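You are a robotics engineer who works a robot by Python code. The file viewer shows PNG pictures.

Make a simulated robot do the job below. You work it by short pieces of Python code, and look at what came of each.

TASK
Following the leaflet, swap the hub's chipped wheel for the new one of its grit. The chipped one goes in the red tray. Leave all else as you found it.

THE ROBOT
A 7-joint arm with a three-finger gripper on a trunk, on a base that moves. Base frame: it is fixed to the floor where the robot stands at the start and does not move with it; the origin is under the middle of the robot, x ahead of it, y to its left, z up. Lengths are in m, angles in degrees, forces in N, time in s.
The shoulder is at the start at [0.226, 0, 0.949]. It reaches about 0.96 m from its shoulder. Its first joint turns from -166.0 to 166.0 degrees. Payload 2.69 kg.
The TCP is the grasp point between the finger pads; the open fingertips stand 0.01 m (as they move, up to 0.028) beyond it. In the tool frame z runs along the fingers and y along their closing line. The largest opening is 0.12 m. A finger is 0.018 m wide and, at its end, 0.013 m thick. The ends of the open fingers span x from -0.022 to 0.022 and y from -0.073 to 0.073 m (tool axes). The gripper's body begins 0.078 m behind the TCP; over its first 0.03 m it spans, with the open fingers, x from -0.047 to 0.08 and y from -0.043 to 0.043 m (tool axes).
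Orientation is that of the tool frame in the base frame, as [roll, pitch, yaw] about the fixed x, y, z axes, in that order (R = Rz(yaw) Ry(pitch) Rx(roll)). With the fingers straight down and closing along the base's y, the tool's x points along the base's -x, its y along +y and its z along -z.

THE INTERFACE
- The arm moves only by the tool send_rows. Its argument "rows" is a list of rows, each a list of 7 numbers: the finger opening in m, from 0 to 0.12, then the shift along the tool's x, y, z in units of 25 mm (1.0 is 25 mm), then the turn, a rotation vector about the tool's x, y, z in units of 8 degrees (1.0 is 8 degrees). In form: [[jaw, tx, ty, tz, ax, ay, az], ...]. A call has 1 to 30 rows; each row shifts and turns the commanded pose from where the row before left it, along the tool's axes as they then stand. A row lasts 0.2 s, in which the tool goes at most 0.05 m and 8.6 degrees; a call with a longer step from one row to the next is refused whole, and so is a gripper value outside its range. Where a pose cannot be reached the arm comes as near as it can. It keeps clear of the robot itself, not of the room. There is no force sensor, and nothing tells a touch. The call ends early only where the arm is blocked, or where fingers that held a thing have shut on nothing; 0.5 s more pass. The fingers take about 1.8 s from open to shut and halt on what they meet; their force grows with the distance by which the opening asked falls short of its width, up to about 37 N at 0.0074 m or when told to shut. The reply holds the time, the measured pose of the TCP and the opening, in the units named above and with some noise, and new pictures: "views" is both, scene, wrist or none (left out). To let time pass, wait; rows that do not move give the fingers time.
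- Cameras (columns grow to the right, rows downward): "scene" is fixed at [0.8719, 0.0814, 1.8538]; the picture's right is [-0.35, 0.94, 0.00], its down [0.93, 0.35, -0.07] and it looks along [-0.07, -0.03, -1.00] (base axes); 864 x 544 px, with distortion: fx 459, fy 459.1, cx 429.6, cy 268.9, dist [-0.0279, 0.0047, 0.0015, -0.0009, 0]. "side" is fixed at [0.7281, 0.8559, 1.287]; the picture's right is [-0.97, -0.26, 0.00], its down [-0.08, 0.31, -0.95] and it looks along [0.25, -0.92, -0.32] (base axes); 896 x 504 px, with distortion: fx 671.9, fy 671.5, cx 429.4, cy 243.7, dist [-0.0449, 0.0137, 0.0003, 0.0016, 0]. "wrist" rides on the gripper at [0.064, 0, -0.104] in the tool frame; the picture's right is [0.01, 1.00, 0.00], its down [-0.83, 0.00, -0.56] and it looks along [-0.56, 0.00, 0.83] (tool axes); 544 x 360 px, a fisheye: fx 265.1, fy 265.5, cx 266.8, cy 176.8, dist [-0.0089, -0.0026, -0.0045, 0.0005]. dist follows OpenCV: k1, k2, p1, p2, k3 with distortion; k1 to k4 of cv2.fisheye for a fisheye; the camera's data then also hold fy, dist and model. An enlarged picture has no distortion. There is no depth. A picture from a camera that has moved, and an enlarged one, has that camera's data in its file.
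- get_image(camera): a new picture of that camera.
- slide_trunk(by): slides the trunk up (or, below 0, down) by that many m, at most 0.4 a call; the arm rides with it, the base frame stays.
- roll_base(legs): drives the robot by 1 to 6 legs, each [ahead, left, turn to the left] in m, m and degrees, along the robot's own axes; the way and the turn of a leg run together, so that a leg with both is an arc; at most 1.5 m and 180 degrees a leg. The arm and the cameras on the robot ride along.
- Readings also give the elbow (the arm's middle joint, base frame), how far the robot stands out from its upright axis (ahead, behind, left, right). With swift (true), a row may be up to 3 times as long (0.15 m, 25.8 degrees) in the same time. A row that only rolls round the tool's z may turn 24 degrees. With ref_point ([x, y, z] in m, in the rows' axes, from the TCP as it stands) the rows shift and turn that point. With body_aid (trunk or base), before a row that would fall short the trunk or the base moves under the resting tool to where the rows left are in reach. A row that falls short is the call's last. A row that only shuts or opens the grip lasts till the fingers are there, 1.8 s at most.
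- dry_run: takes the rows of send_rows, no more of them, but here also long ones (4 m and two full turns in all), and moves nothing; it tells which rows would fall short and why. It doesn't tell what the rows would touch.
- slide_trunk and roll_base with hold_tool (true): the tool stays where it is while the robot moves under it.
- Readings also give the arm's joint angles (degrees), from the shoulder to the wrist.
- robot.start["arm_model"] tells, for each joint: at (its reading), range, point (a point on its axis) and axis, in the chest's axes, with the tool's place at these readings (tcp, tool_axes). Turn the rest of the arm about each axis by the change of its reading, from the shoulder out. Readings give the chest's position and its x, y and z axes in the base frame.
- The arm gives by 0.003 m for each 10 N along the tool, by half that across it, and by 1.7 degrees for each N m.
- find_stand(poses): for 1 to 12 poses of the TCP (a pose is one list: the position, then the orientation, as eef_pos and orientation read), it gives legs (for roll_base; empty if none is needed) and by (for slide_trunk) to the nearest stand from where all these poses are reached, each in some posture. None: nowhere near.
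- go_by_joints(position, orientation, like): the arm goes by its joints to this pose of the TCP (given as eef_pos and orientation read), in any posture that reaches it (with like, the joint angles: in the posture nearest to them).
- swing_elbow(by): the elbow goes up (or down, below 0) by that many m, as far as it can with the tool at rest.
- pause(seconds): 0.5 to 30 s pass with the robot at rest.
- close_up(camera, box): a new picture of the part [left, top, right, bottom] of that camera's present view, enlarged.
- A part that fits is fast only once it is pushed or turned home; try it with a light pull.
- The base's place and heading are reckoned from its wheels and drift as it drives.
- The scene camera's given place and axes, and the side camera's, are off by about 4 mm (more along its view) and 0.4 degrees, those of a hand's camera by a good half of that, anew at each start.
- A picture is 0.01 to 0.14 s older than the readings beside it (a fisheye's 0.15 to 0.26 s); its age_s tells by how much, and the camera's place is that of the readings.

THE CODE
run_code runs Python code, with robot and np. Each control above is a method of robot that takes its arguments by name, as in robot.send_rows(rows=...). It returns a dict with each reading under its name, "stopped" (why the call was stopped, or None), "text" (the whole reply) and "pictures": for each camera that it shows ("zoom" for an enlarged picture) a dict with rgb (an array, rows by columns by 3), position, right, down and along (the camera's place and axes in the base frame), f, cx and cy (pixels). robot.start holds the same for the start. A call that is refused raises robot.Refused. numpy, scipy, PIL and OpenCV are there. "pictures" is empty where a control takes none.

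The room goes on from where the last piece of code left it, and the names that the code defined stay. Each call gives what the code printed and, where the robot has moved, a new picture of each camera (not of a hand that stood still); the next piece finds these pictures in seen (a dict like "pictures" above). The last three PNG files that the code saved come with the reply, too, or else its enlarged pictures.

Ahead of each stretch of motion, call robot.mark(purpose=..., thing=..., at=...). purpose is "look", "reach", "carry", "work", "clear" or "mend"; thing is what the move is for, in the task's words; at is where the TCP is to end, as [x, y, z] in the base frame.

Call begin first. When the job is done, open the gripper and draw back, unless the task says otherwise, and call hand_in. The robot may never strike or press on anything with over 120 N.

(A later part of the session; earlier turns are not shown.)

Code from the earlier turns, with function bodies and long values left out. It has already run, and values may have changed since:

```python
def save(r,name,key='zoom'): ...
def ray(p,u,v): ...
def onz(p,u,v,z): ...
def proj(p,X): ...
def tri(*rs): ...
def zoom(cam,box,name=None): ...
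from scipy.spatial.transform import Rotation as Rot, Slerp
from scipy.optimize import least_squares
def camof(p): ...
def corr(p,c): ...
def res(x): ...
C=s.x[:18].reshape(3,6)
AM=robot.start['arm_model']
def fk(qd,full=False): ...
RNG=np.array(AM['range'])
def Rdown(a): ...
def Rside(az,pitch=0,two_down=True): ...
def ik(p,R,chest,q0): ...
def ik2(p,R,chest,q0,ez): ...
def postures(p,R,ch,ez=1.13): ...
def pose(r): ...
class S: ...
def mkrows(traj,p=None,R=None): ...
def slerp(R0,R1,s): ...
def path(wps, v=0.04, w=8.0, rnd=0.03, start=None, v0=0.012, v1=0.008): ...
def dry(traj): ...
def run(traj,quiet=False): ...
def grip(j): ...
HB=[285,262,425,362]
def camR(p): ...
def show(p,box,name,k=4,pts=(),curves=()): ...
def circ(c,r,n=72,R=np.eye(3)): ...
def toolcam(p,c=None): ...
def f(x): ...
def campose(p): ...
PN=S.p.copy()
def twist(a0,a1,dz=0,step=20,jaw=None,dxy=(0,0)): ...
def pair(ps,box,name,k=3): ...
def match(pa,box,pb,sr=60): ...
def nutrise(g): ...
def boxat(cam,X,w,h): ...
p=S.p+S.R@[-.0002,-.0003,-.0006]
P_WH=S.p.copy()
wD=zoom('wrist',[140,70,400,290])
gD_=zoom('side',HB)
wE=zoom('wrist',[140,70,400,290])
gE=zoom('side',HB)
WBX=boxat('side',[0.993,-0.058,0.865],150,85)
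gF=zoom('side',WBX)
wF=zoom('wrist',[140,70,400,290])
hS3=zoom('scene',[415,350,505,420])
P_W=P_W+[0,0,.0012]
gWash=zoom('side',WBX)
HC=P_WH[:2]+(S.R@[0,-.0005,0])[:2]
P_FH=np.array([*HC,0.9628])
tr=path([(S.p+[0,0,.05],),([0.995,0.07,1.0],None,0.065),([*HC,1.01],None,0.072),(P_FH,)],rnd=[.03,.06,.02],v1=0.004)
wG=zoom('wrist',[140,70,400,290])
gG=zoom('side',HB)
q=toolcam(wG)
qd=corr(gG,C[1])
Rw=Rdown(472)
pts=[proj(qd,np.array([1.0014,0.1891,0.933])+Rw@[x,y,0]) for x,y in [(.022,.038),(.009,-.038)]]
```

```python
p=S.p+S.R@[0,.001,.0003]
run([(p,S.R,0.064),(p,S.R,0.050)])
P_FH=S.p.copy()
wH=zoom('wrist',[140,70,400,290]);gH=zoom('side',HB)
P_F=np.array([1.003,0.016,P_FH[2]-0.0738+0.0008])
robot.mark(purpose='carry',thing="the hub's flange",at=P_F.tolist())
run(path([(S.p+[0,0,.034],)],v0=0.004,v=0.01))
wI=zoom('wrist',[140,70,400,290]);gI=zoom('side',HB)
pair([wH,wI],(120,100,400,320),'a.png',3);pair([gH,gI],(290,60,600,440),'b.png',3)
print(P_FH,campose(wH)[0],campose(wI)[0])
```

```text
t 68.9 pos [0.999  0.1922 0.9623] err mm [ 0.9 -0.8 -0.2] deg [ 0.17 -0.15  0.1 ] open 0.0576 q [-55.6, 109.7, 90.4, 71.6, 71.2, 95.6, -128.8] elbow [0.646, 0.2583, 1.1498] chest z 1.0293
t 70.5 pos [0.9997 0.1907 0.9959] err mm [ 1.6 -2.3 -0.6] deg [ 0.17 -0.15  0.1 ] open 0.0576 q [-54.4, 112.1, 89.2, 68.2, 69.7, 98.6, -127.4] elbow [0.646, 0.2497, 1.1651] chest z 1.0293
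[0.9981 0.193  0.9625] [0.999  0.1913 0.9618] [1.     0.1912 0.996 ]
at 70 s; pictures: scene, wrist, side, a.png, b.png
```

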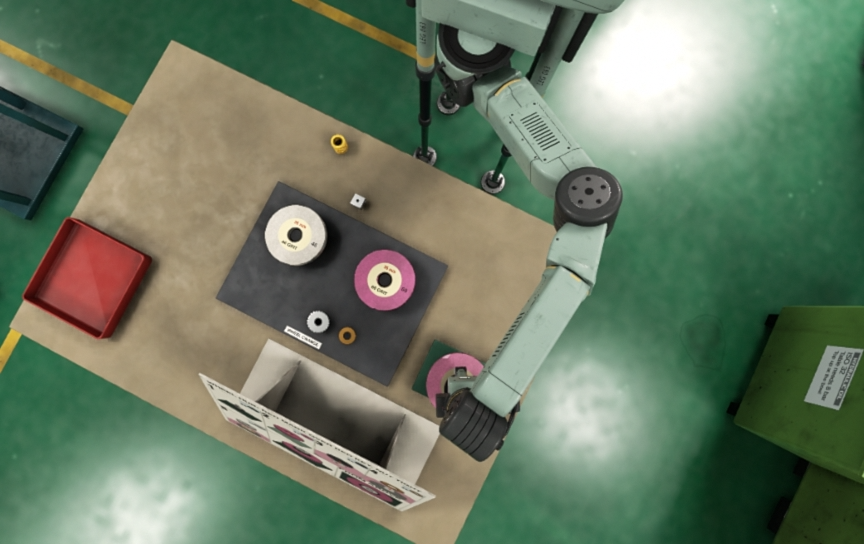

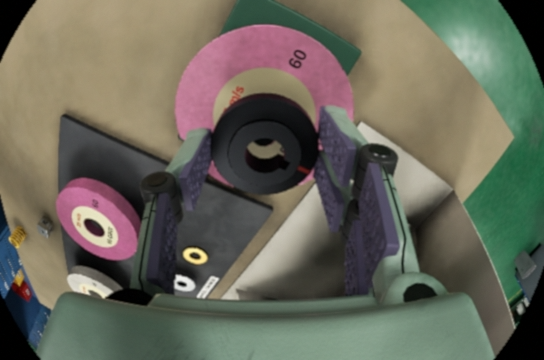

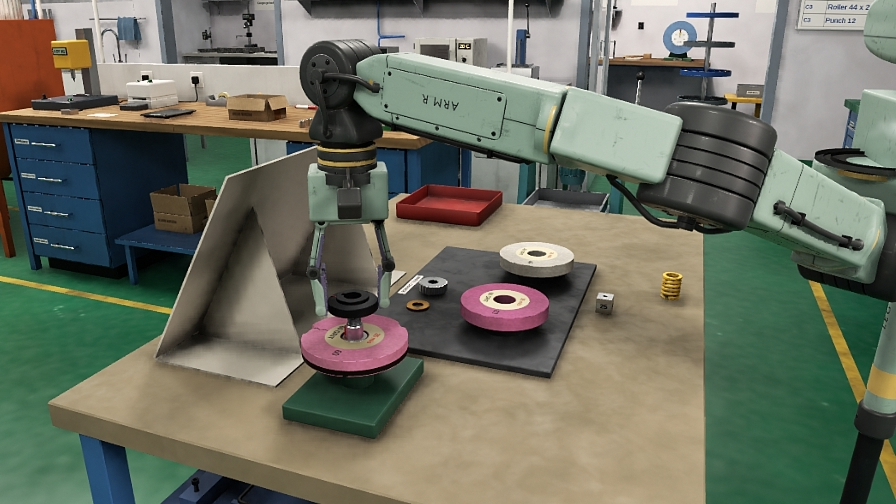

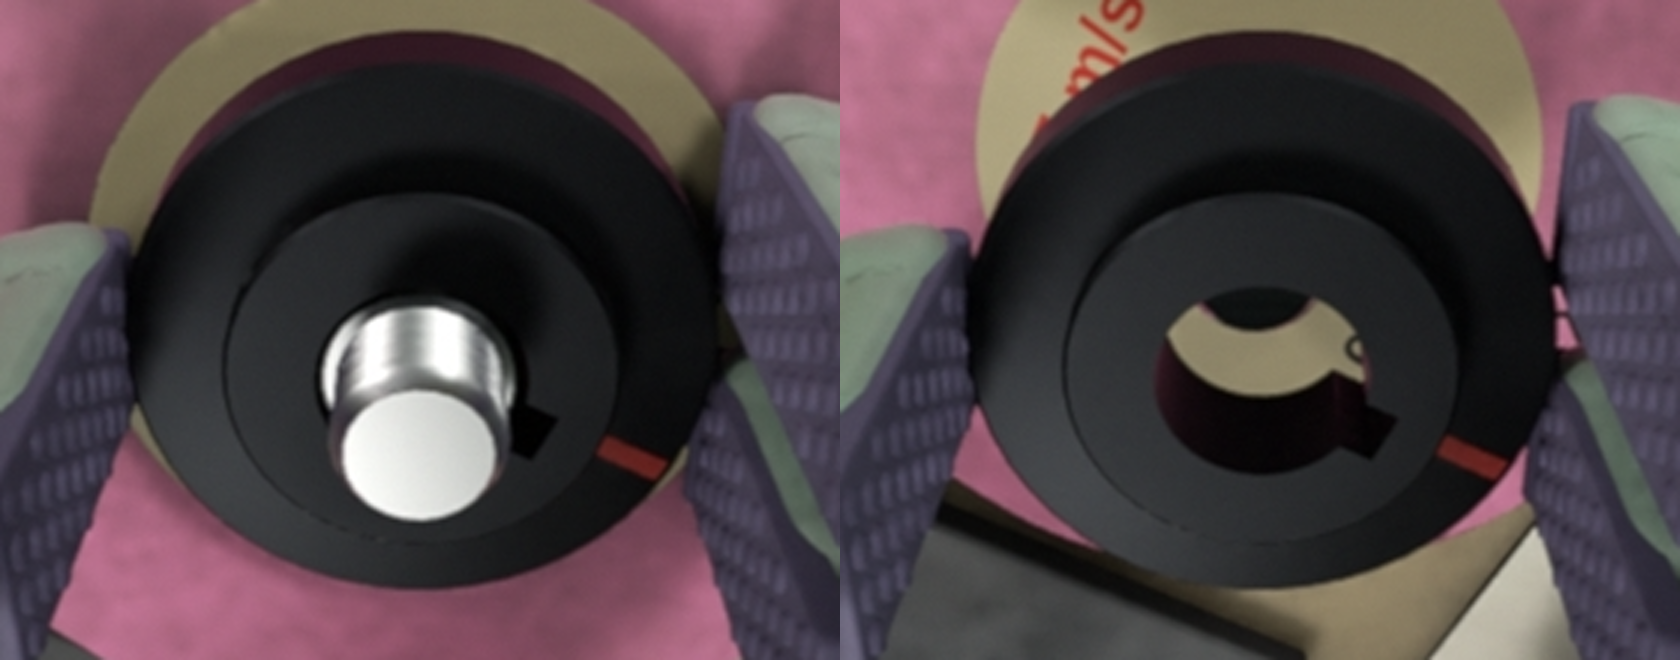

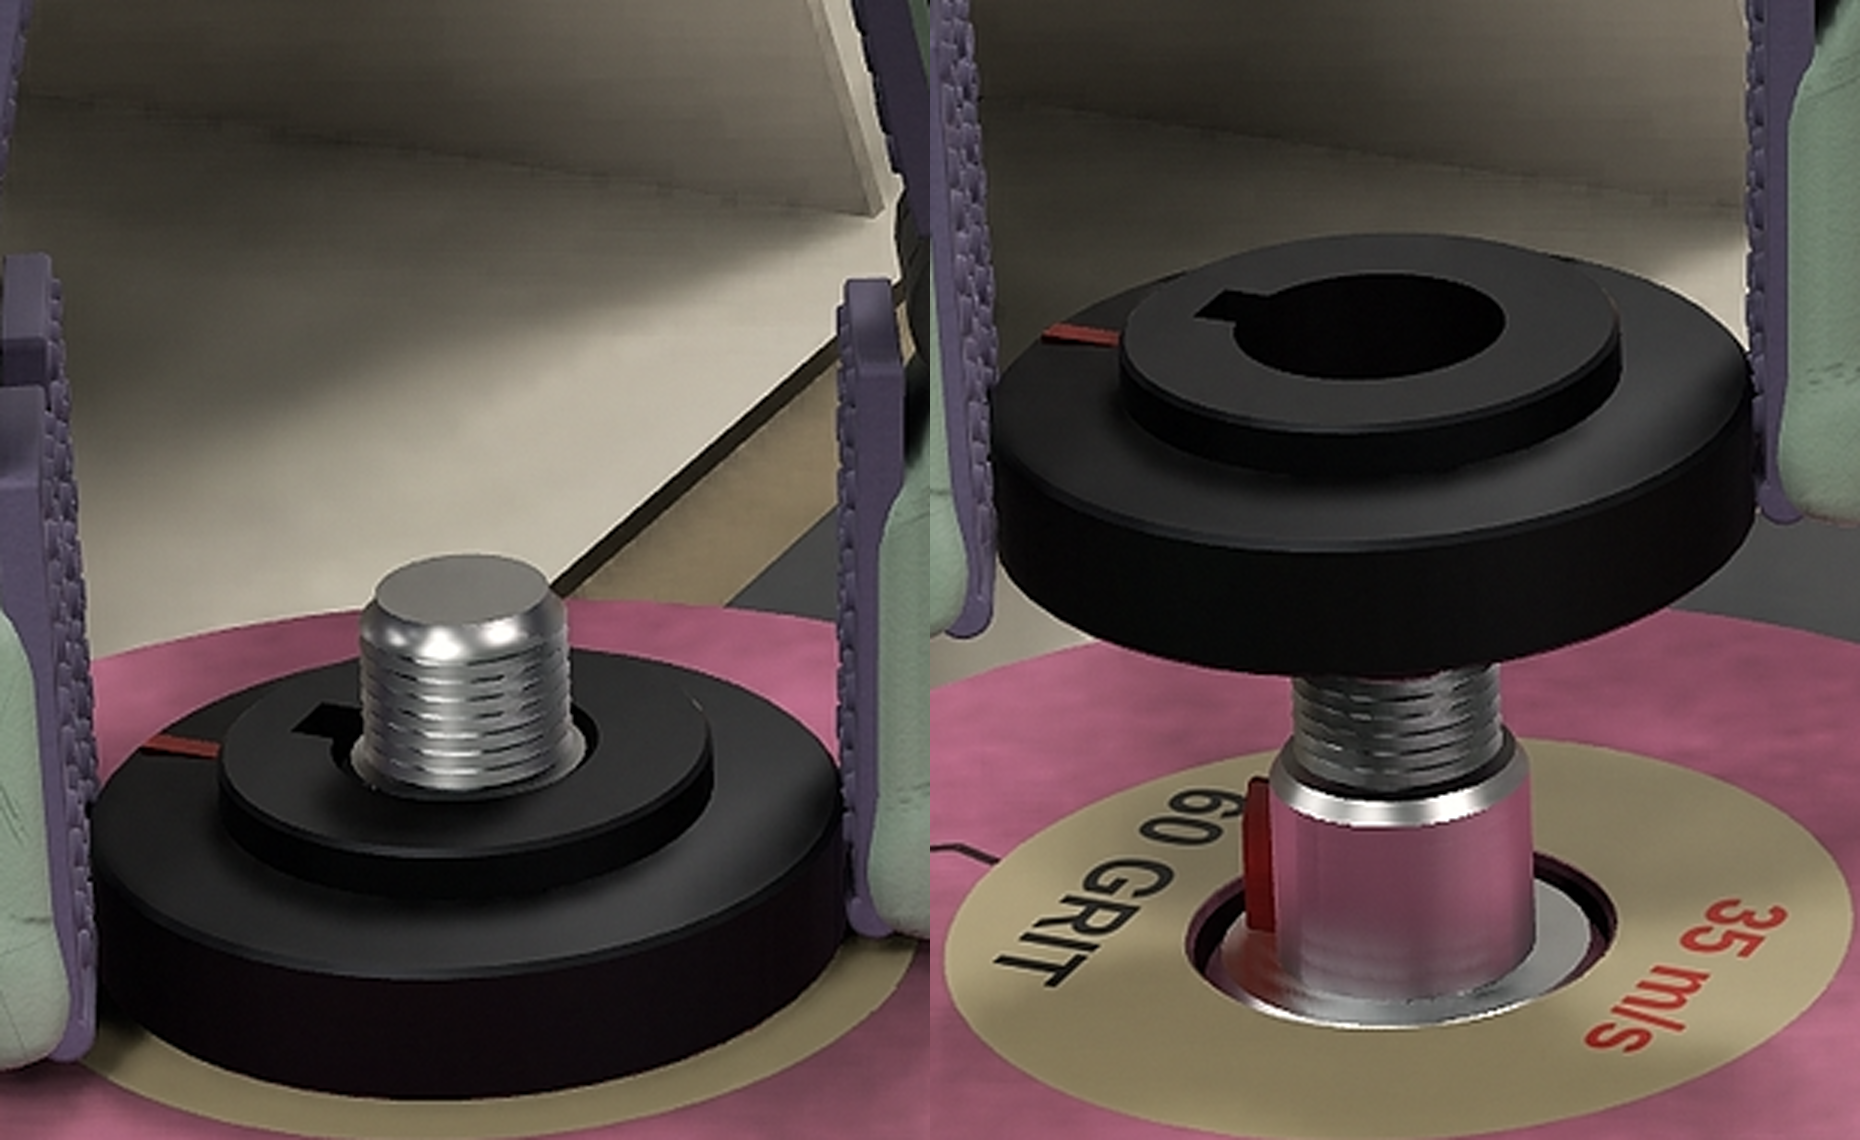

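```python
tr=path([(S.p+[0,0,.014],),([1.003,0.016,0.995],),(P_F,)],rnd=[.012,.06],v1=0.003)
run(tr)
FBX=boxat('side',[1.005,0.015,0.87],150,85)
gJ=zoom('side',FBX);wJ=zoom('wrist',[140,70,400,290]);print(campose(wJ)[0])
pair([wI,wJ],(80,60,440,360),'a.png',2);pair([gJ],(200,100,700,420),'b.png',2)
ref3=zoom('side',HB);hS4=zoom('scene',[415,350,505,420],'c.png')
```

```text
t 73.3 pos [1.0044 0.0142 0.8883] err mm [ 1.4 -1.8 -1.2] deg [ 0.17 -0.15  0.1 ] open 0.0576 q [-43.3, 106.7, 94.6, 83.3, 73.0, 87.5, -150.8] elbow [0.7004, 0.212, 1.1288] chest z 1.0292
[1.0037 0.0153 0.8896]
at 73 s; pictures: scene, wrist, side, a.png, b.png, c.png
```

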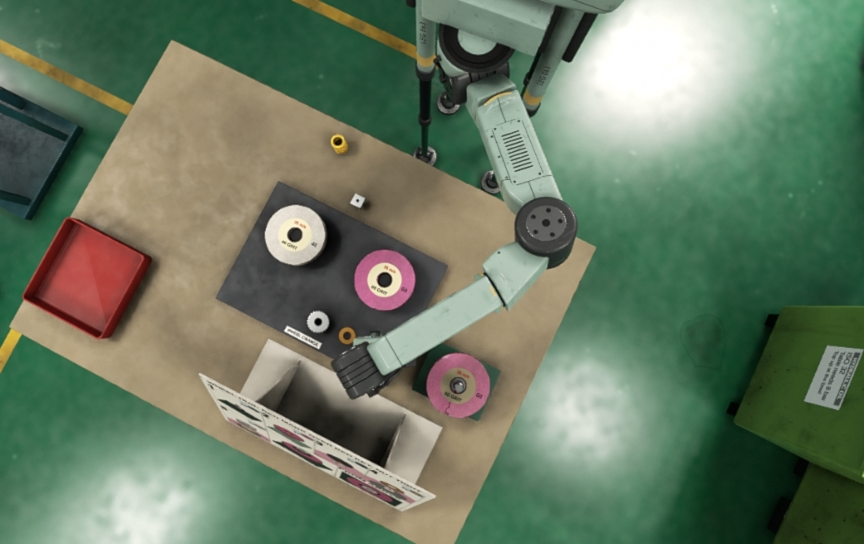

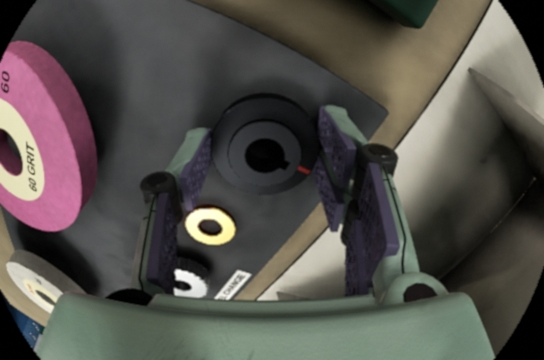

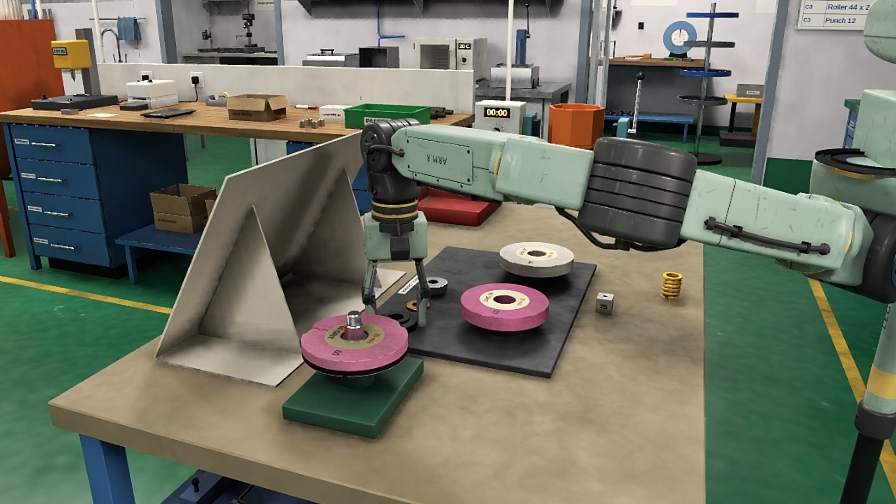

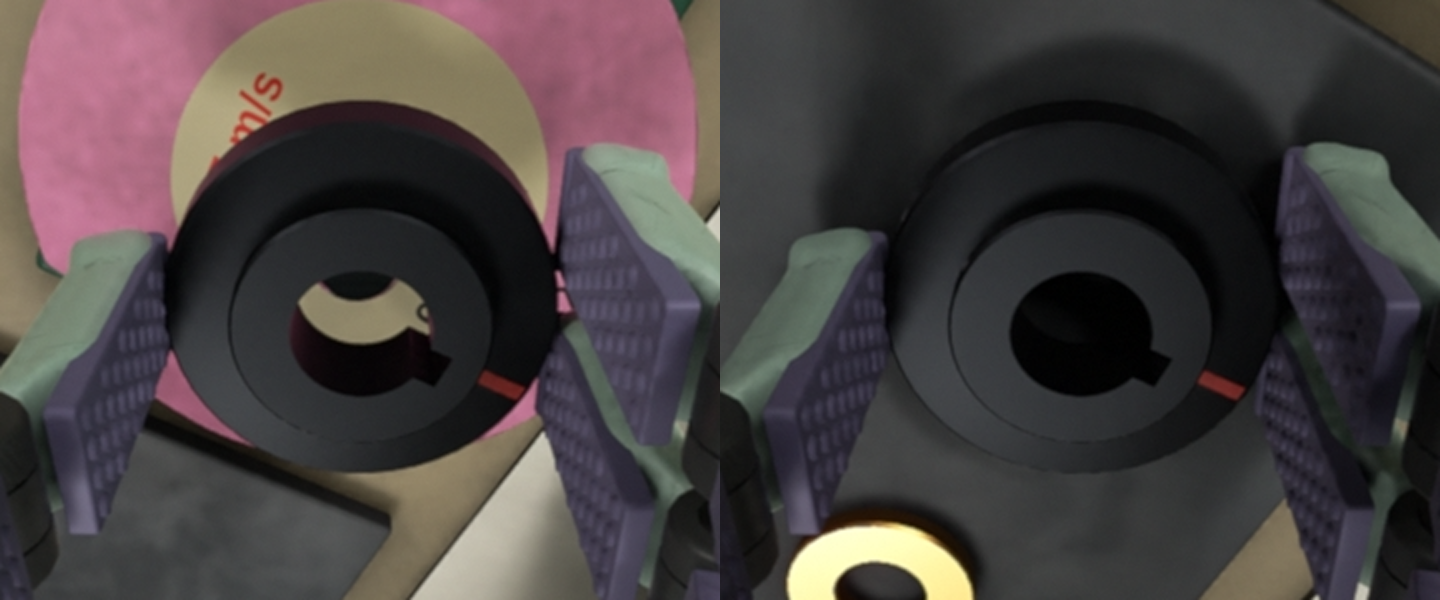

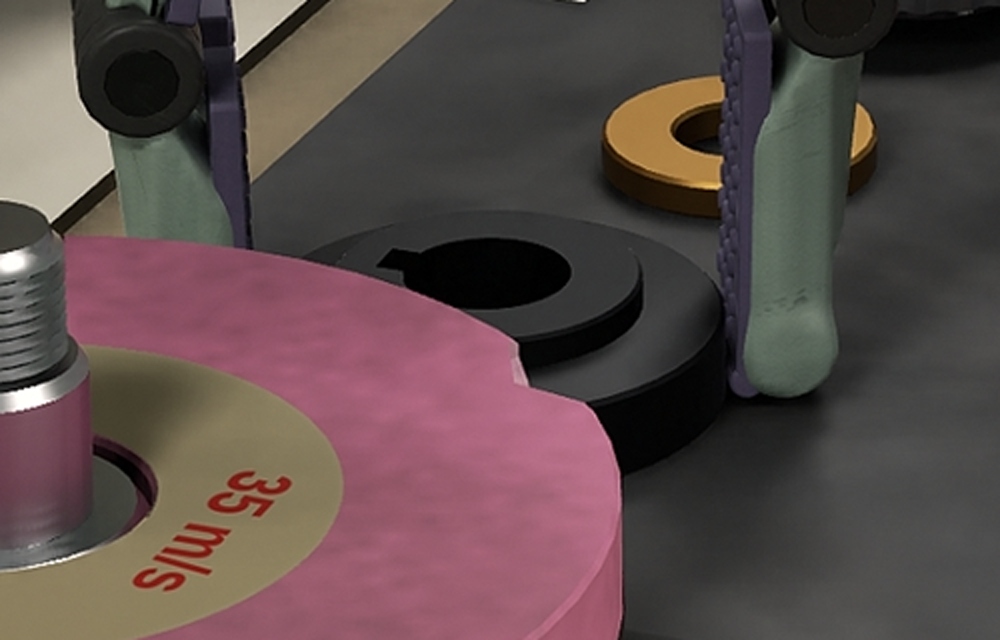

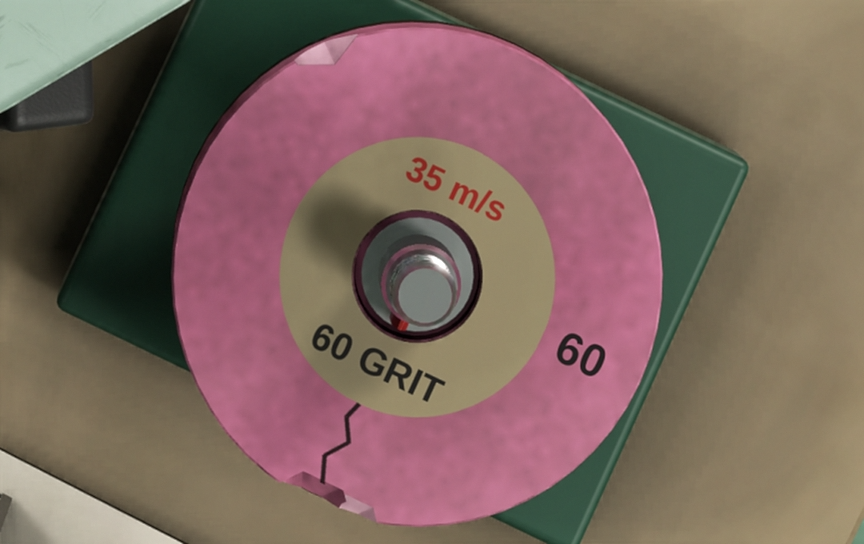

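```python
robot.mark(purpose='clear',thing="the hub's flange",at=(P_F+[0,0,.06]).tolist())
grip(0.072)
wFl=zoom('wrist',[140,70,400,290]);gFl=zoom('side',FBX);print(match(gJ,(385,212,495,258),gFl))
ch=np.array(S.last['chest position']);Rc=np.array(S.last['chest axes']).T
dirv=lambda az:np.array([np.cos(np.radians(az)),np.sin(np.radians(az)),0])
H3=np.array([0.9992,0.1912,0.923])
qa=np.array(S.last['joint angles'])
qa,e=ik2(np.array([0.99,0.02,0.975]),Rdown(472),ch,qa,1.15);print(qa.round(0))
for az in (-20,-30,-40):
  for ez in (1.08,1.13,1.18):
    qb,e=ik2(H3-dirv(az)*0.115+[0,0,.015],Rside(az,0,False),ch,[-91,109,123,109,113,-42,-116],ez)
    qc,e2=ik2(H3-dirv(az)*0.063,Rside(az,0,False),ch,qb,ez);print(az,ez,qb.round(0),round(e,1),qc.round(0))
N3=np.array([0.856,-0.025,0.896])
for az in (-50,-60,-70):
  for ez in (1.08,1.13,1.18):
    qb,e=ik2(N3-dirv(az)*0.115+[0,0,.01],Rside(az,8,False),ch,[-91,109,123,109,113,-42,-116],ez)
    qc,e2=ik2(N3-dirv(az)*0.063,Rside(az,8,False),ch,qb,ez);print('new',az,ez,qb.round(0),round(e,1),qc.round(0),round(e2,1))
qb,e=ik2(H3-dirv(-30)*0.115+[0,0,.015],Rside(-30,0,False),ch,[-91,109,123,109,113,-42,-116],1.13)
for s in np.linspace(0,1,11):
    p,R,pts=fk(qa+(qb-qa)*s,True);print(round(s,1),(p+ch).round(3),R[:,2].round(2),(pts[5]+ch).round(3))
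```

```text
t 74.1 pos [1.0044 0.0144 0.8877] err mm [ 1.4 -1.6 -1.8] deg [ 0.17 -0.15  0.1 ] open 0.072 q [-43.3, 106.6, 94.6, 83.3, 73.0, 87.4, -150.9] elbow [0.7004, 0.212, 1.1288] chest z 1.0291
[-0.0442  0.0029  0.9991]
[ -45.  109.   85.   81.   72.   98. -151.]
-20 1.08 [-109.  100.  111.  123.  111.  -24. -107.] 0.0 [-100.  100.  114.  119.   97.  -26.  -95.]
-20 1.13 [-105.  109.  117.  123.  101.  -33. -101.] 0.0 [-95. 109. 121. 119.  90. -36. -93.]
-20 1.18 [-99. 118. 125. 123.  94. -44. -99.] 0.0 [-88. 118. 130. 119.  84. -47. -94.]
-30 1.08 [-106.  100.  111.  112.  139.  -34. -135.] 0.0 [ -97.  100.  114.  109.  128.  -33. -125.]
-30 1.13 [-101.  109.  119.  112.  124.  -42. -125.] 0.0 [ -92.  109.  123.  109.  114.  -41. -117.]
-30 1.18 [ -94.  118.  129.  112.  111.  -52. -118.] 0.0 [ -84.  119.  134.  109.  102.  -53. -112.]
-40 1.08 [ -99.  100.  113.   99.  150.  -49. -147.] 0.0 [ -92.  101.  116.   98.  143.  -45. -141.]
-40 1.13 [ -94.  109.  123.   99.  135.  -55. -137.] 0.0 [ -87.  110.  126.   98.  127.  -53. -131.]
-40 1.18 [ -85.  119.  137.   99.  120.  -65. -129.] 0.0 [ -76.  119.  142.   98.  111.  -64. -124.]
new -50 1.08 [-113.  100.  112.  137.  164.  -29. -148.] 0.0 [-103.  100.  114.  137.  148.  -22. -132.] 0.0
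new -50 1.13 [-110.  109.  116.  137.  146.  -33. -131.] 0.0 [ -99.  109.  119.  137.  129.  -28. -116.] 0.0
new -50 1.18 [-104.  118.  123.  137.  132.  -40. -118.] 0.0 [ -93.  118.  125.  137.  116.  -37. -105.] 0.0
new -60 1.08 [-105.  104.  113.  127.  164.  -43. -149.] 0.0 [ -99.  100.  113.  128.  163.  -34. -148.] 0.0
new -60 1.13 [-102.  109.  117.  127.  156.  -44. -141.] 0.0 [ -94.  109.  119.  128.  146.  -38. -133.] 0.0
new -60 1.18 [ -97.  118.  124.  127.  142.  -50. -129.] 0.0 [ -88.  118.  126.  128.  132.  -45. -121.] 0.0
new -70 1.08 [ -96.  106.  116.  116.  164.  -55. -149.] 0.0 [ -91.  103.  115.  119.  164.  -47. -149.] 0.0
new -70 1.13 [ -94.  109.  118.  116.  160.  -56. -146.] 0.0 [ -88.  109.  119.  119.  154.  -49. -141.] 0.0
new -70 1.18 [ -88.  118.  127.  116.  147.  -61. -134.] 0.0 [ -81.  118.  129.  119.  140.  -55. -129.] 0.0
0.0 [0.99  0.02  0.975] [-0.  0. -1.] [0.99 0.02 1.21]
0.1 [1.03  0.06  0.952] [ 0.2  -0.01 -0.98] [0.983 0.064 1.182]
0.2 [1.062 0.105 0.936] [ 0.38 -0.01 -0.92] [0.972 0.108 1.154]
0.3 [1.083 0.148 0.928] [ 0.54 -0.01 -0.84] [0.955 0.151 1.125]
0.4 [1.092 0.187 0.924] [ 0.68 -0.03 -0.73] [0.932 0.194 1.096]
0.5 [1.089 0.219 0.923] [ 0.79 -0.06 -0.61] [0.904 0.233 1.068]
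0.6 [1.074 0.243 0.924] [ 0.86 -0.12 -0.49] [0.87 0.27 1.04]
0.7 [1.046 0.256 0.926] [ 0.91 -0.2  -0.37] [0.832 0.302 1.013]
0.8 [1.007 0.261 0.928] [ 0.92 -0.29 -0.25] [0.79  0.33  0.986]
0.9 [0.958 0.258 0.932] [ 0.91 -0.4  -0.13] [0.744 0.351 0.961]
1.0 [0.9   0.249 0.938] [ 0.87 -0.5  -0.  ] [0.696 0.366 0.938]
at 74 s; pictures: scene, wrist, side, 163_zoom.png, 164_zoom.png
```

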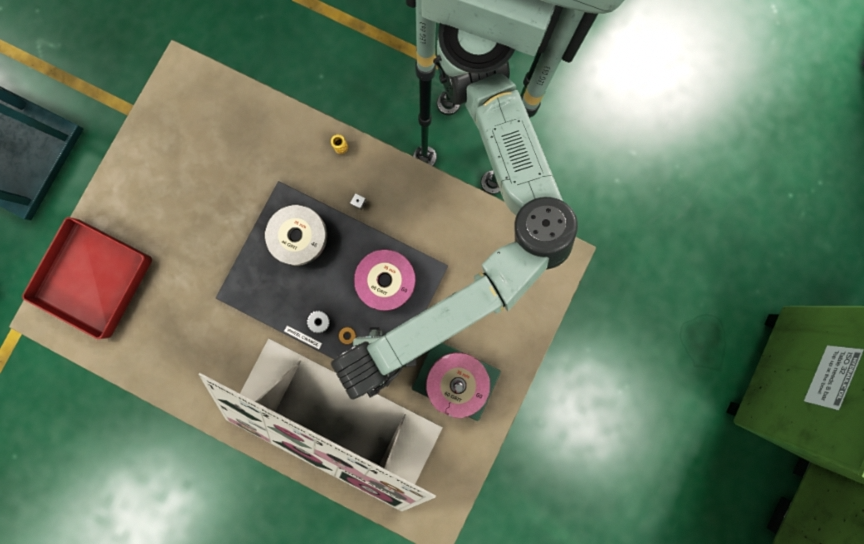

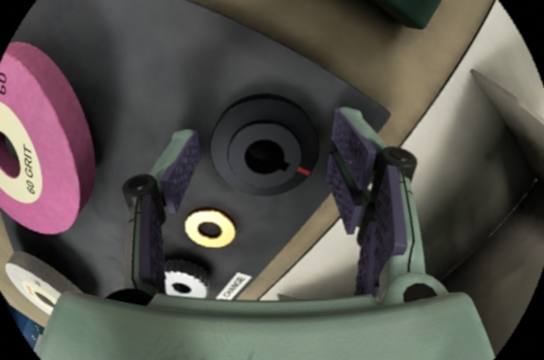

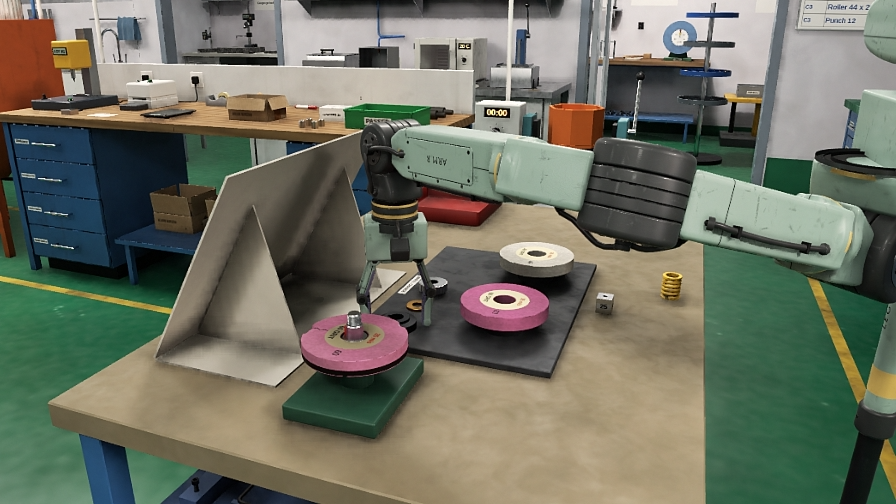

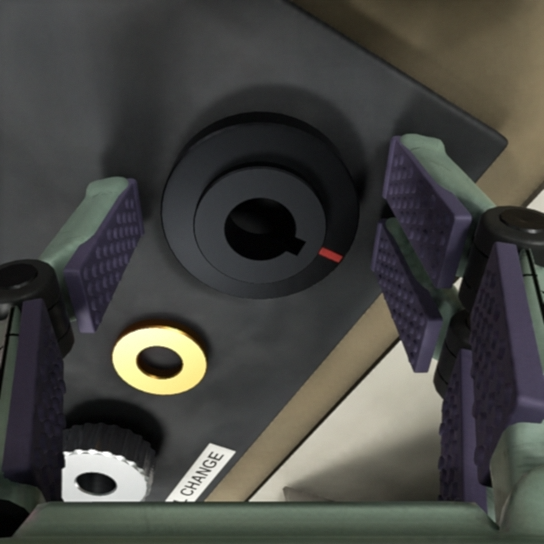

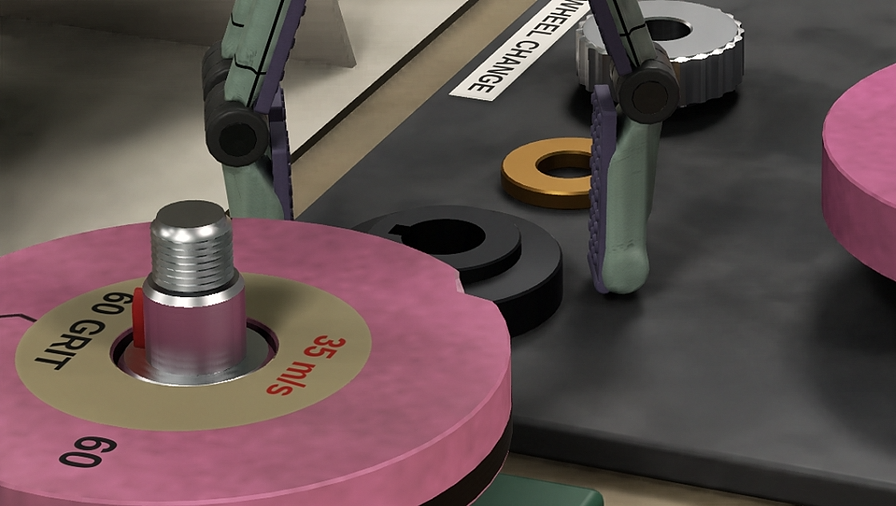

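```python
def tipz(w): return float(np.interp(w,[0,.02,.035,.05,.067,.09,.12],[.0278,.028,.0277,.0268,.0248,.020,.010]))
def handpts(w):
    t=tipz(w);P_=[]
    for sg,xs in ((1,(-.022,0,.022)),(-1,(-.01,.01))):
        for x in xs:
            for dy,dz in ((0,0),(.007,0),(.012,-.002),(.0142,-.007),(.016,-.03),(.02,-.05),(0,-.02),(0,-.045)): P_.append([x,sg*(w/2+dy),t+dz])
    for x in (-.035,0,.035):
        for y in (-.043,.043):
            for z in (-.078,-.105,-.135): P_.append([x,y,z])
    for y in (-.016,.016): P_+=[[.09,y,-.11],[.06,y,-.09],[-.048,y,-.09]]
    for z,r in ((-.16,.04),(-.2,.045),(-.235,.057)): P_+=list(circ([0,0,z],r,12))
    return np.array(P_)
def sd_cyl(P_,c,r,z0,z1):
    a=np.linalg.norm(P_[:,:2]-c,axis=1)-r;b=np.maximum(z0-P_[:,2],P_[:,2]-z1)
    return np.where((a>0)&(b>0),np.hypot(a,b),np.maximum(a,b))
def sd_box(P_,c,h,z0,z1,ang=-6.1):
    Q=(P_[:,:2]-c)@Rot.from_euler('z',ang,degrees=True).as_matrix()[:2,:2];d=np.c_[np.abs(Q)-h,np.maximum(z0-P_[:,2],P_[:,2]-z1)]
    return np.linalg.norm(np.maximum(d,0),axis=1)+np.minimum(d.max(1),0)
DZ=.004
OBS={'table':lambda P_:sd_box(P_,[.936,-.2],[.373,.543],0,.846+DZ),'mat':lambda P_:sd_box(P_,[.901,-.138],[.146,.211],0,.855+DZ),
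 'old':lambda P_:sd_cyl(P_,H3[:2],.0625,.909+DZ,.929+DZ),'spindle':lambda P_:sd_cyl(P_,H3[:2],.012,.8,.9585+DZ),'seat':lambda P_:sd_cyl(P_,H3[:2],.03,.8,.909+DZ),
 'plate':lambda P_:sd_box(P_,H3[:2],[.058,.078],0,.868+DZ,-4.6),'new':lambda P_:sd_cyl(P_,N3[:2],.0625,.880+DZ,.900+DZ),'stand':lambda P_:sd_cyl(P_,N3[:2],.03,.8,.880+DZ),'white':lambda P_:sd_cyl(P_,[.835,-.237],.0625,.8,.900+DZ),
 'cube':lambda P_:sd_cyl(P_,[.716,-.146],.018,.8,.871+DZ),'spring':lambda P_:sd_cyl(P_,[.611,-.232],.017,.8,.883+DZ),
 'parts':lambda P_:sd_box(P_,[.995,-.052],[.03,.098],0,.874+DZ),'leaflet':lambda P_:sd_box(P_,[1.17,-.02],[.085,.215],0,1.12)}
def clear(tr,held=None,skip=()):
    m={}
    for i,(p,R,j) in enumerate(tr):
        Q=handpts(max(j,0.02) if held is not None else j)
        if held is not None: Q=np.r_[Q,held]
        Q=p+Q@R.T
        for k,f in OBS.items():
            if k in skip: continue
            d=f(Q).min()
            if k not in m or d<m[k][0]: m[k]=(round(float(d),3),i)
    return {k:v for k,v in m.items() if v[0]<0.06}
def jointlike(wps,qa,qb,s0=0.0,s1=1.0,rnd=0.05,n=40):
    # TCP follows wps; wrist joints and elbow height go evenly from qa to qb between the fractions s0 and s1 of the way
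    ch=np.array(S.last['chest position'])
    base=path([(w[0],S.R,w[1]) for w in wps],v=0.008,v0=0.008,v1=0.008,rnd=rnd);out=[];q=np.array(qa,float);qs=[]
    ea,eb=fk(qa,True)[2][3][2],fk(qb,True)[2][3][2]
    for i,(p,_,j) in enumerate(base):
        s=np.clip(((i+1)/len(base)-s0)/(s1-s0),0,1);s=0.5*s+0.5*(3*s*s-2*s**3);qw=qa[4:]+(qb[4:]-qa[4:])*s
        def f(x):
            pp,RR,pts=fk(np.r_[x,qw],True);return np.r_[(pp+ch-p)*1000,(pts[3][2]-ea-(eb-ea)*s)*100]
        q=np.r_[least_squares(f,q[:4]).x,qw];out.append([p,fk(q)[1],j,s]);qs.append(q)
    return out,np.array(qs)
def finish(out,Ra,Rb):
    i0=max([0]+[i for i,o in enumerate(out) if o[3]==0]);i1=min(i for i,o in enumerate(out) if o[3]>=1-1e-9)
    Ea=Ra@out[i0][1].T;Eb=Rb@out[i1][1].T
    return [(p,Ra if s==0 else Rb if s>=1-1e-9 else slerp(Ea,Eb,s)@R,j) for p,R,j,s in out]
AZO=-25
Rb=Rside(AZO,0,False);pb=H3-dirv(AZO)*0.108
qa,e=ik2(np.array([1.0,0.018,0.92]),Rdown(472),ch,S.last['joint angles'],1.135)
qb,e=ik2(pb+[0,0,.01],Rb,ch,[-91,109,123,109,113,-42,-116],1.14)
out,qs=jointlike([(S.p+[0,0,.07],.072),([0.90,0.12,0.99],.05),(pb+[-.004,0,.04],.04),(pb,.04)],qa,qb,0.08,0.97,rnd=[.03,.06,.03])
tr=path(finish(out,S.R,Rb),rnd=0.003,w=7)
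print(qs[::4].round(0));print(len(tr),clear(tr),dry(tr))
```

```text
[[ -41.  108.   95.   81.   73.   92. -151.]
 [ -46.  107.   88.   85.   74.   89. -150.]
 [ -56.  106.   82.   96.   76.   80. -147.]
 [ -69.  106.   80.  109.   80.   67. -143.]
 [ -81.  106.   79.  119.   84.   53. -139.]
 [ -92.  107.   81.  127.   89.   37. -134.]
 [-101.  107.   86.  132.   93.   21. -130.]
 [-107.  108.   93.  133.   98.    5. -125.]
 [-109.  109.  101.  130.  102.  -10. -120.]
 [-108.  110.  108.  126.  106.  -23. -116.]
 [-105.  110.  115.  120.  109.  -34. -113.]
 [-100.  111.  122.  117.  110.  -39. -112.]]
19 {'table': (0.016, 18), 'mat': (0.021, 0), 'old': (0.016, 14), 'spindle': (0.058, 13), 'seat': (0.051, 18), 'plate': (0.025, 18), 'new': (0.038, 0), 'parts': (0.002, 0), 'leaflet': (0.025, 0)} every row is in reach
at 74 s; pictures: scene, wrist, side
```

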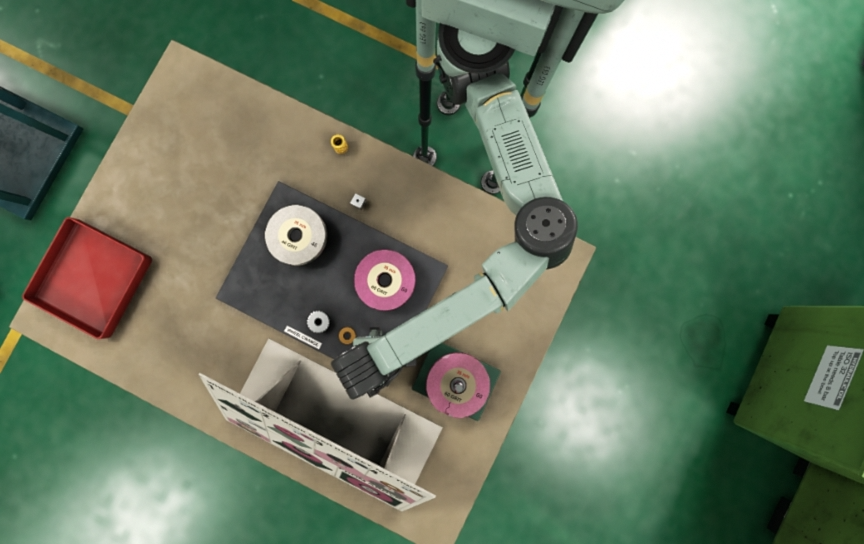

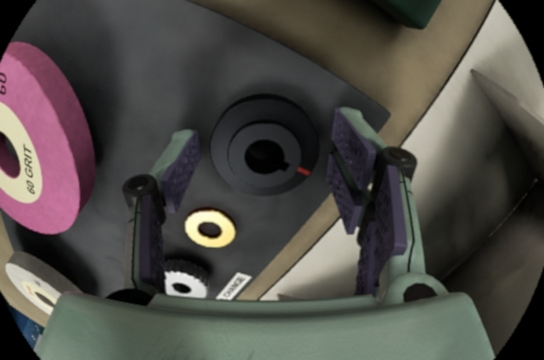

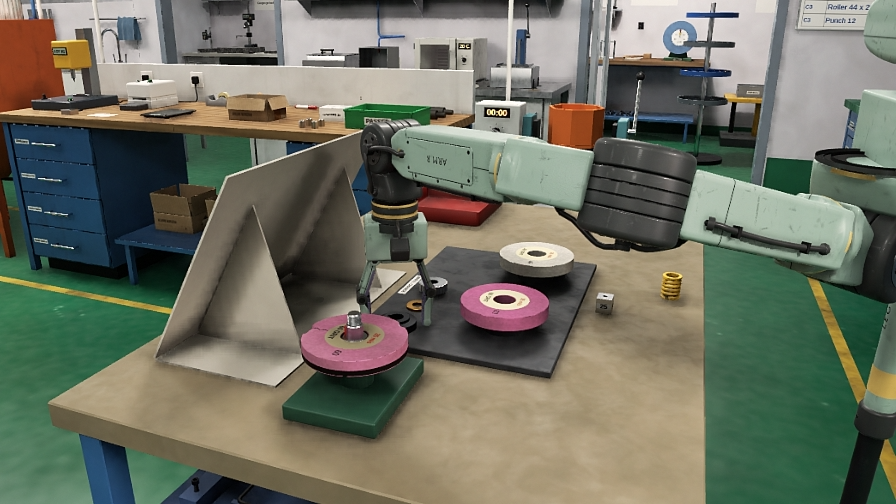

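```python
pe=pb+[-.008,.004,.025]
qb,e=ik2(pe,Rb,ch,qb,1.14)
out,qs=jointlike([(S.p+[0,0,.07],.072),([0.88,0.11,0.995],.05),(pe+[-.005,-.005,.025],.04),(pe,.04)],qa,qb,0.08,1.0,rnd=[.03,.06,.03])
tr=path(finish(out,S.R,Rb),rnd=0.003,w=7)
d=dry(tr);print(len(tr),clear(tr),d)
robot.mark(purpose='reach',thing="the chipped wheel",at=(H3-dirv(AZO)*0.063).tolist())
if d.startswith('every'): run(tr)
gK=zoom('side',[260,200,760,480],'a.png')
wK=zoom('wrist',[110,30,430,300],'b.png');print(campose(wK))
```

```text
19 {'table': (0.03, 0), 'mat': (0.021, 0), 'old': (0.028, 18), 'plate': (0.05, 18), 'new': (0.038, 0), 'parts': (0.002, 0), 'leaflet': (0.025, 0)} every row is in reach
t 78.4 pos [0.8932 0.2397 0.9471] err mm [-0.1 -1.1 -0.9] deg [-0.09  0.04  0.  ] open 0.0414 q [-112.0, 51.3, 78.8, 118.4, 68.6, 38.8, -43.7] elbow [0.3532, 0.2796, 0.8093] chest z 1.0296
(array([0.8924, 0.238 , 0.9465]), array([[ 0.424 ,  0.0021,  0.9057],
       [ 0.9056,  0.0031, -0.424 ],
       [-0.0037,  1.    , -0.0006]]))
at 78 s; pictures: scene, wrist, side, a.png, b.png
```

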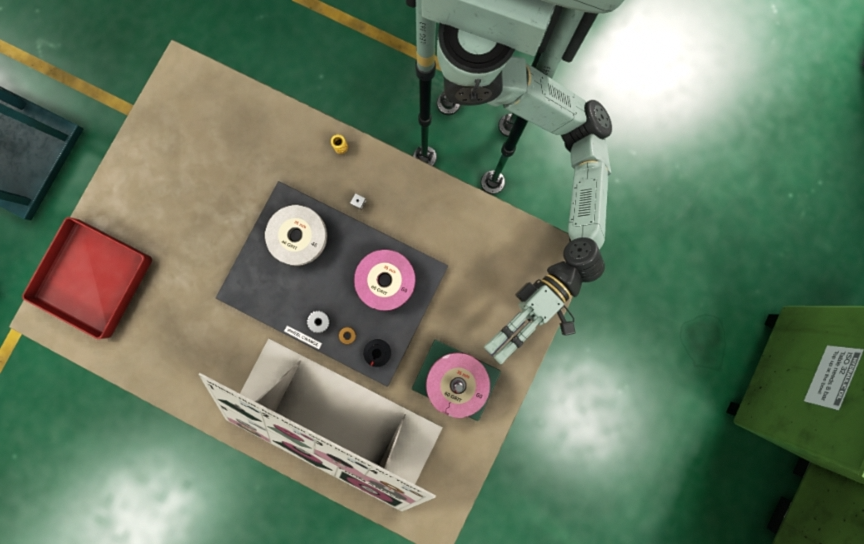

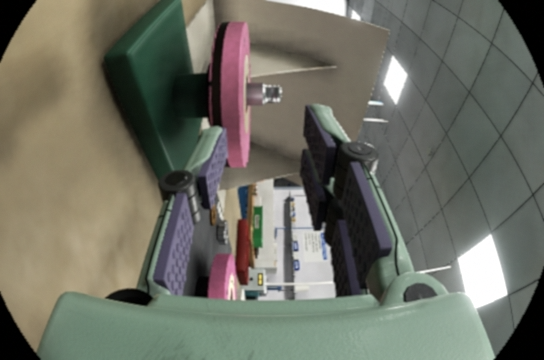

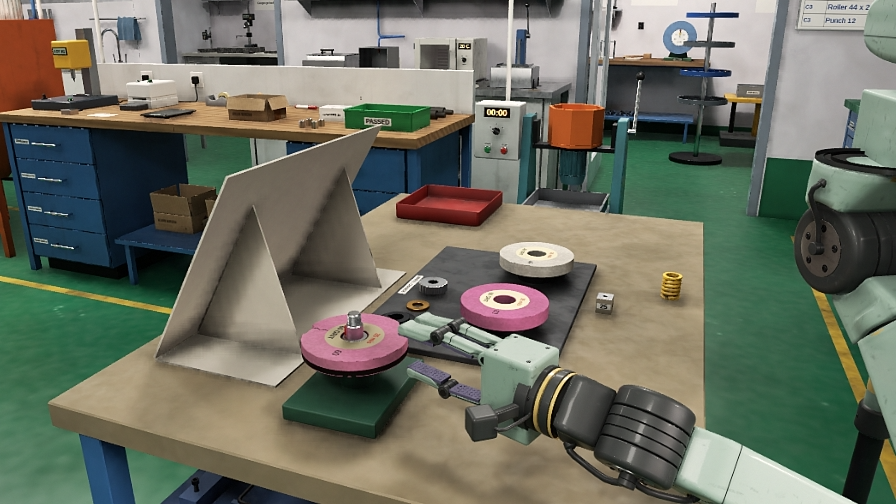

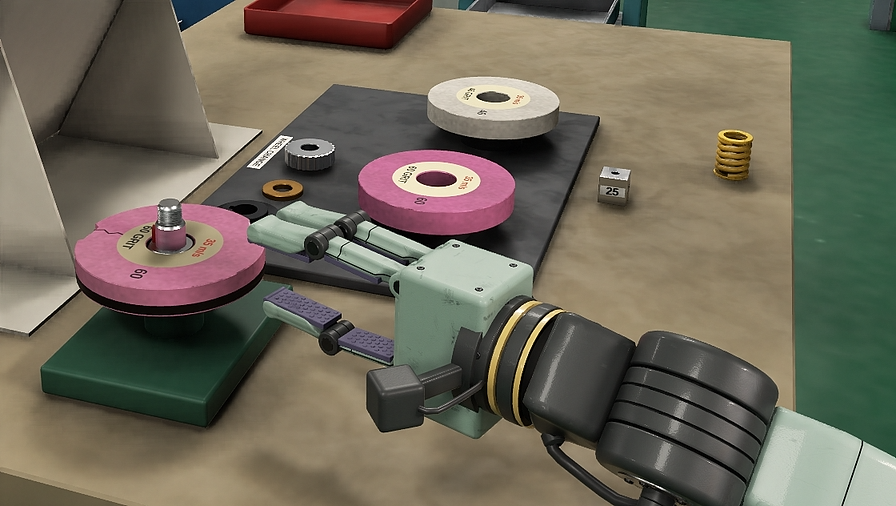

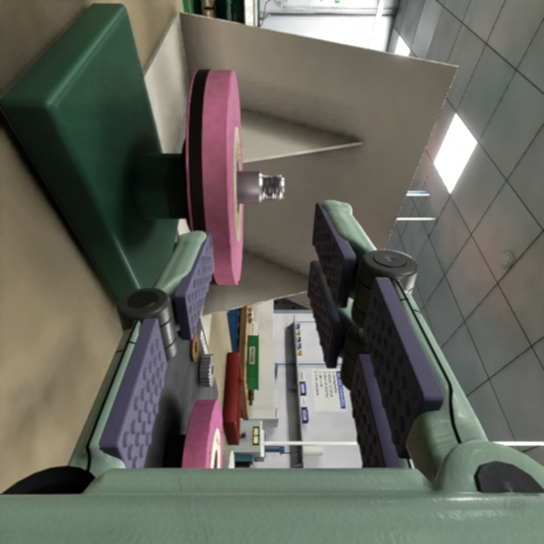

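```python
AX=np.array(AM['axis']);AX=AX/np.linalg.norm(AX,axis=1)[:,None];PT=np.array(AM['point']);AT=np.array(AM['at'])
def rod(a,t):
    K=np.array([[0,-a[2],a[1]],[a[2],0,-a[0]],[-a[1],a[0],0]]);return np.eye(3)+np.sin(t)*K+(1-np.cos(t))*K@K
def fkj(q):
    R=np.eye(3);t=np.zeros(3);ps=[];ax=[]
    for i in range(7):
        ps.append(R@PT[i]+t);ax.append(R@AX[i]);Ri=rod(AX[i],np.radians(q[i]-AT[i]));t=R@(PT[i]-Ri@PT[i])+t;R=R@Ri
    p=R@np.array(AM['tcp'])+t;ps=np.array(ps);ax=np.array(ax)
    return p,R@np.array(AM['tool_axes']).T,np.r_[np.cross(ax,p-ps).T,ax.T],ps
def sim(tr,q0,sub=4):
    ch=np.array(S.last['chest position']);q=np.array(q0,float);out=[];el=[]
    p0,R0,_,_=fkj(q);p0=p0+ch;U,_,Vt=np.linalg.svd(R0);R0=U@Vt
    for p1,R1,_ in tr:
        for s in np.linspace(0,1,sub+1)[1:]:
            pt=p0+(p1-p0)*s;Rt=slerp(R0,R1,s)
            for it in range(3):
                p,R,J,ps=fkj(q);e=np.r_[pt-ch-p,Rot.from_matrix(Rt@R.T).as_rotvec()]
                q=np.clip(q+np.degrees(J.T@np.linalg.solve(J@J.T+1e-6*np.eye(6),e)),RNG[:,0],RNG[:,1])
        p0,R0=p1,R1;out.append(q.copy());el.append(fkj(q)[3][[3,5]]+ch)
    return np.array(out),np.array(el)
qs,el=sim([(PN,Rdown(a),0) for a in np.linspace(190,505,16)],[-54,104,79.5,69.1,80,104.5,152.8]);print(qs[-1].round(1),'real [-54.1,116.3,97.3,68.9,62.8,93.2,-158.7]')
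tr_swing=tr
qs,el=sim(tr,[-43.3,106.6,94.6,83.3,73.0,87.4,-150.9])
for q,e in zip(qs,el): print(q.round(0),e.ravel().round(3))
print(S.last['joint angles'])
```

```text
[ -53.6  121.2  105.    69.4   55.8   88.6 -156.2] real [-54.1,116.3,97.3,68.9,62.8,93.2,-158.7]
[ -44.  108.   94.   83.   72.   89. -150.] [0.7   0.213 1.137 1.003 0.016 1.139]
[ -46.  109.   91.   84.   71.   88. -150.] [0.691 0.221 1.144 0.994 0.024 1.159]
[ -50.  109.   88.   89.   72.   83. -148.] [0.672 0.24  1.146 0.971 0.038 1.173]
[ -55.  108.   85.   94.   74.   79. -147.] [0.65  0.261 1.146 0.943 0.053 1.181]
[ -61.  108.   82.  101.   76.   74. -146.] [0.622 0.284 1.143 0.911 0.069 1.183]
[ -67.  106.   79.  108.   80.   69. -145.] [0.592 0.305 1.135 0.877 0.086 1.178]
[ -73.  104.   77.  114.   83.   64. -143.] [0.561 0.324 1.124 0.843 0.102 1.169]
[ -79.  101.   76.  120.   87.   60. -141.] [0.529 0.34  1.108 0.811 0.119 1.158]
[ -84.   98.   75.  125.   91.   55. -139.] [0.495 0.352 1.088 0.78  0.136 1.145]
[ -90.   94.   74.  130.   95.   51. -136.] [0.461 0.36  1.064 0.75  0.153 1.13 ]
[ -96.   89.   75.  133.   98.   46. -131.] [0.426 0.363 1.035 0.723 0.172 1.113]
[-101.   84.   76.  135.  100.   41. -125.] [0.391 0.36  1.003 0.699 0.194 1.092]
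[-106.   79.   78.  136.   99.   36. -115.] [0.36  0.352 0.969 0.681 0.218 1.067]
[-111.   74.   81.  134.   95.   30. -102.] [0.338 0.34  0.936 0.671 0.245 1.04 ]
[-113.   68.   83.  131.   85.   28.  -83.] [0.329 0.324 0.898 0.669 0.275 1.012]
[-113.   60.   81.  126.   76.   31.  -64.] [0.334 0.303 0.853 0.67  0.305 0.987]
[-113.   55.   79.  122.   72.   35.  -53.] [0.342 0.289 0.827 0.673 0.325 0.97 ]
[-112.   52.   79.  120.   70.   38.  -47.] [0.348 0.282 0.815 0.677 0.335 0.957]
[-112.   51.   78.  118.   69.   39.  -43.] [0.352 0.278 0.809 0.68  0.34  0.948]
[-112.0, 51.3, 78.8, 118.4, 68.6, 38.8, -43.7]
at 78 s; pictures: none, as the robot has not moved
```

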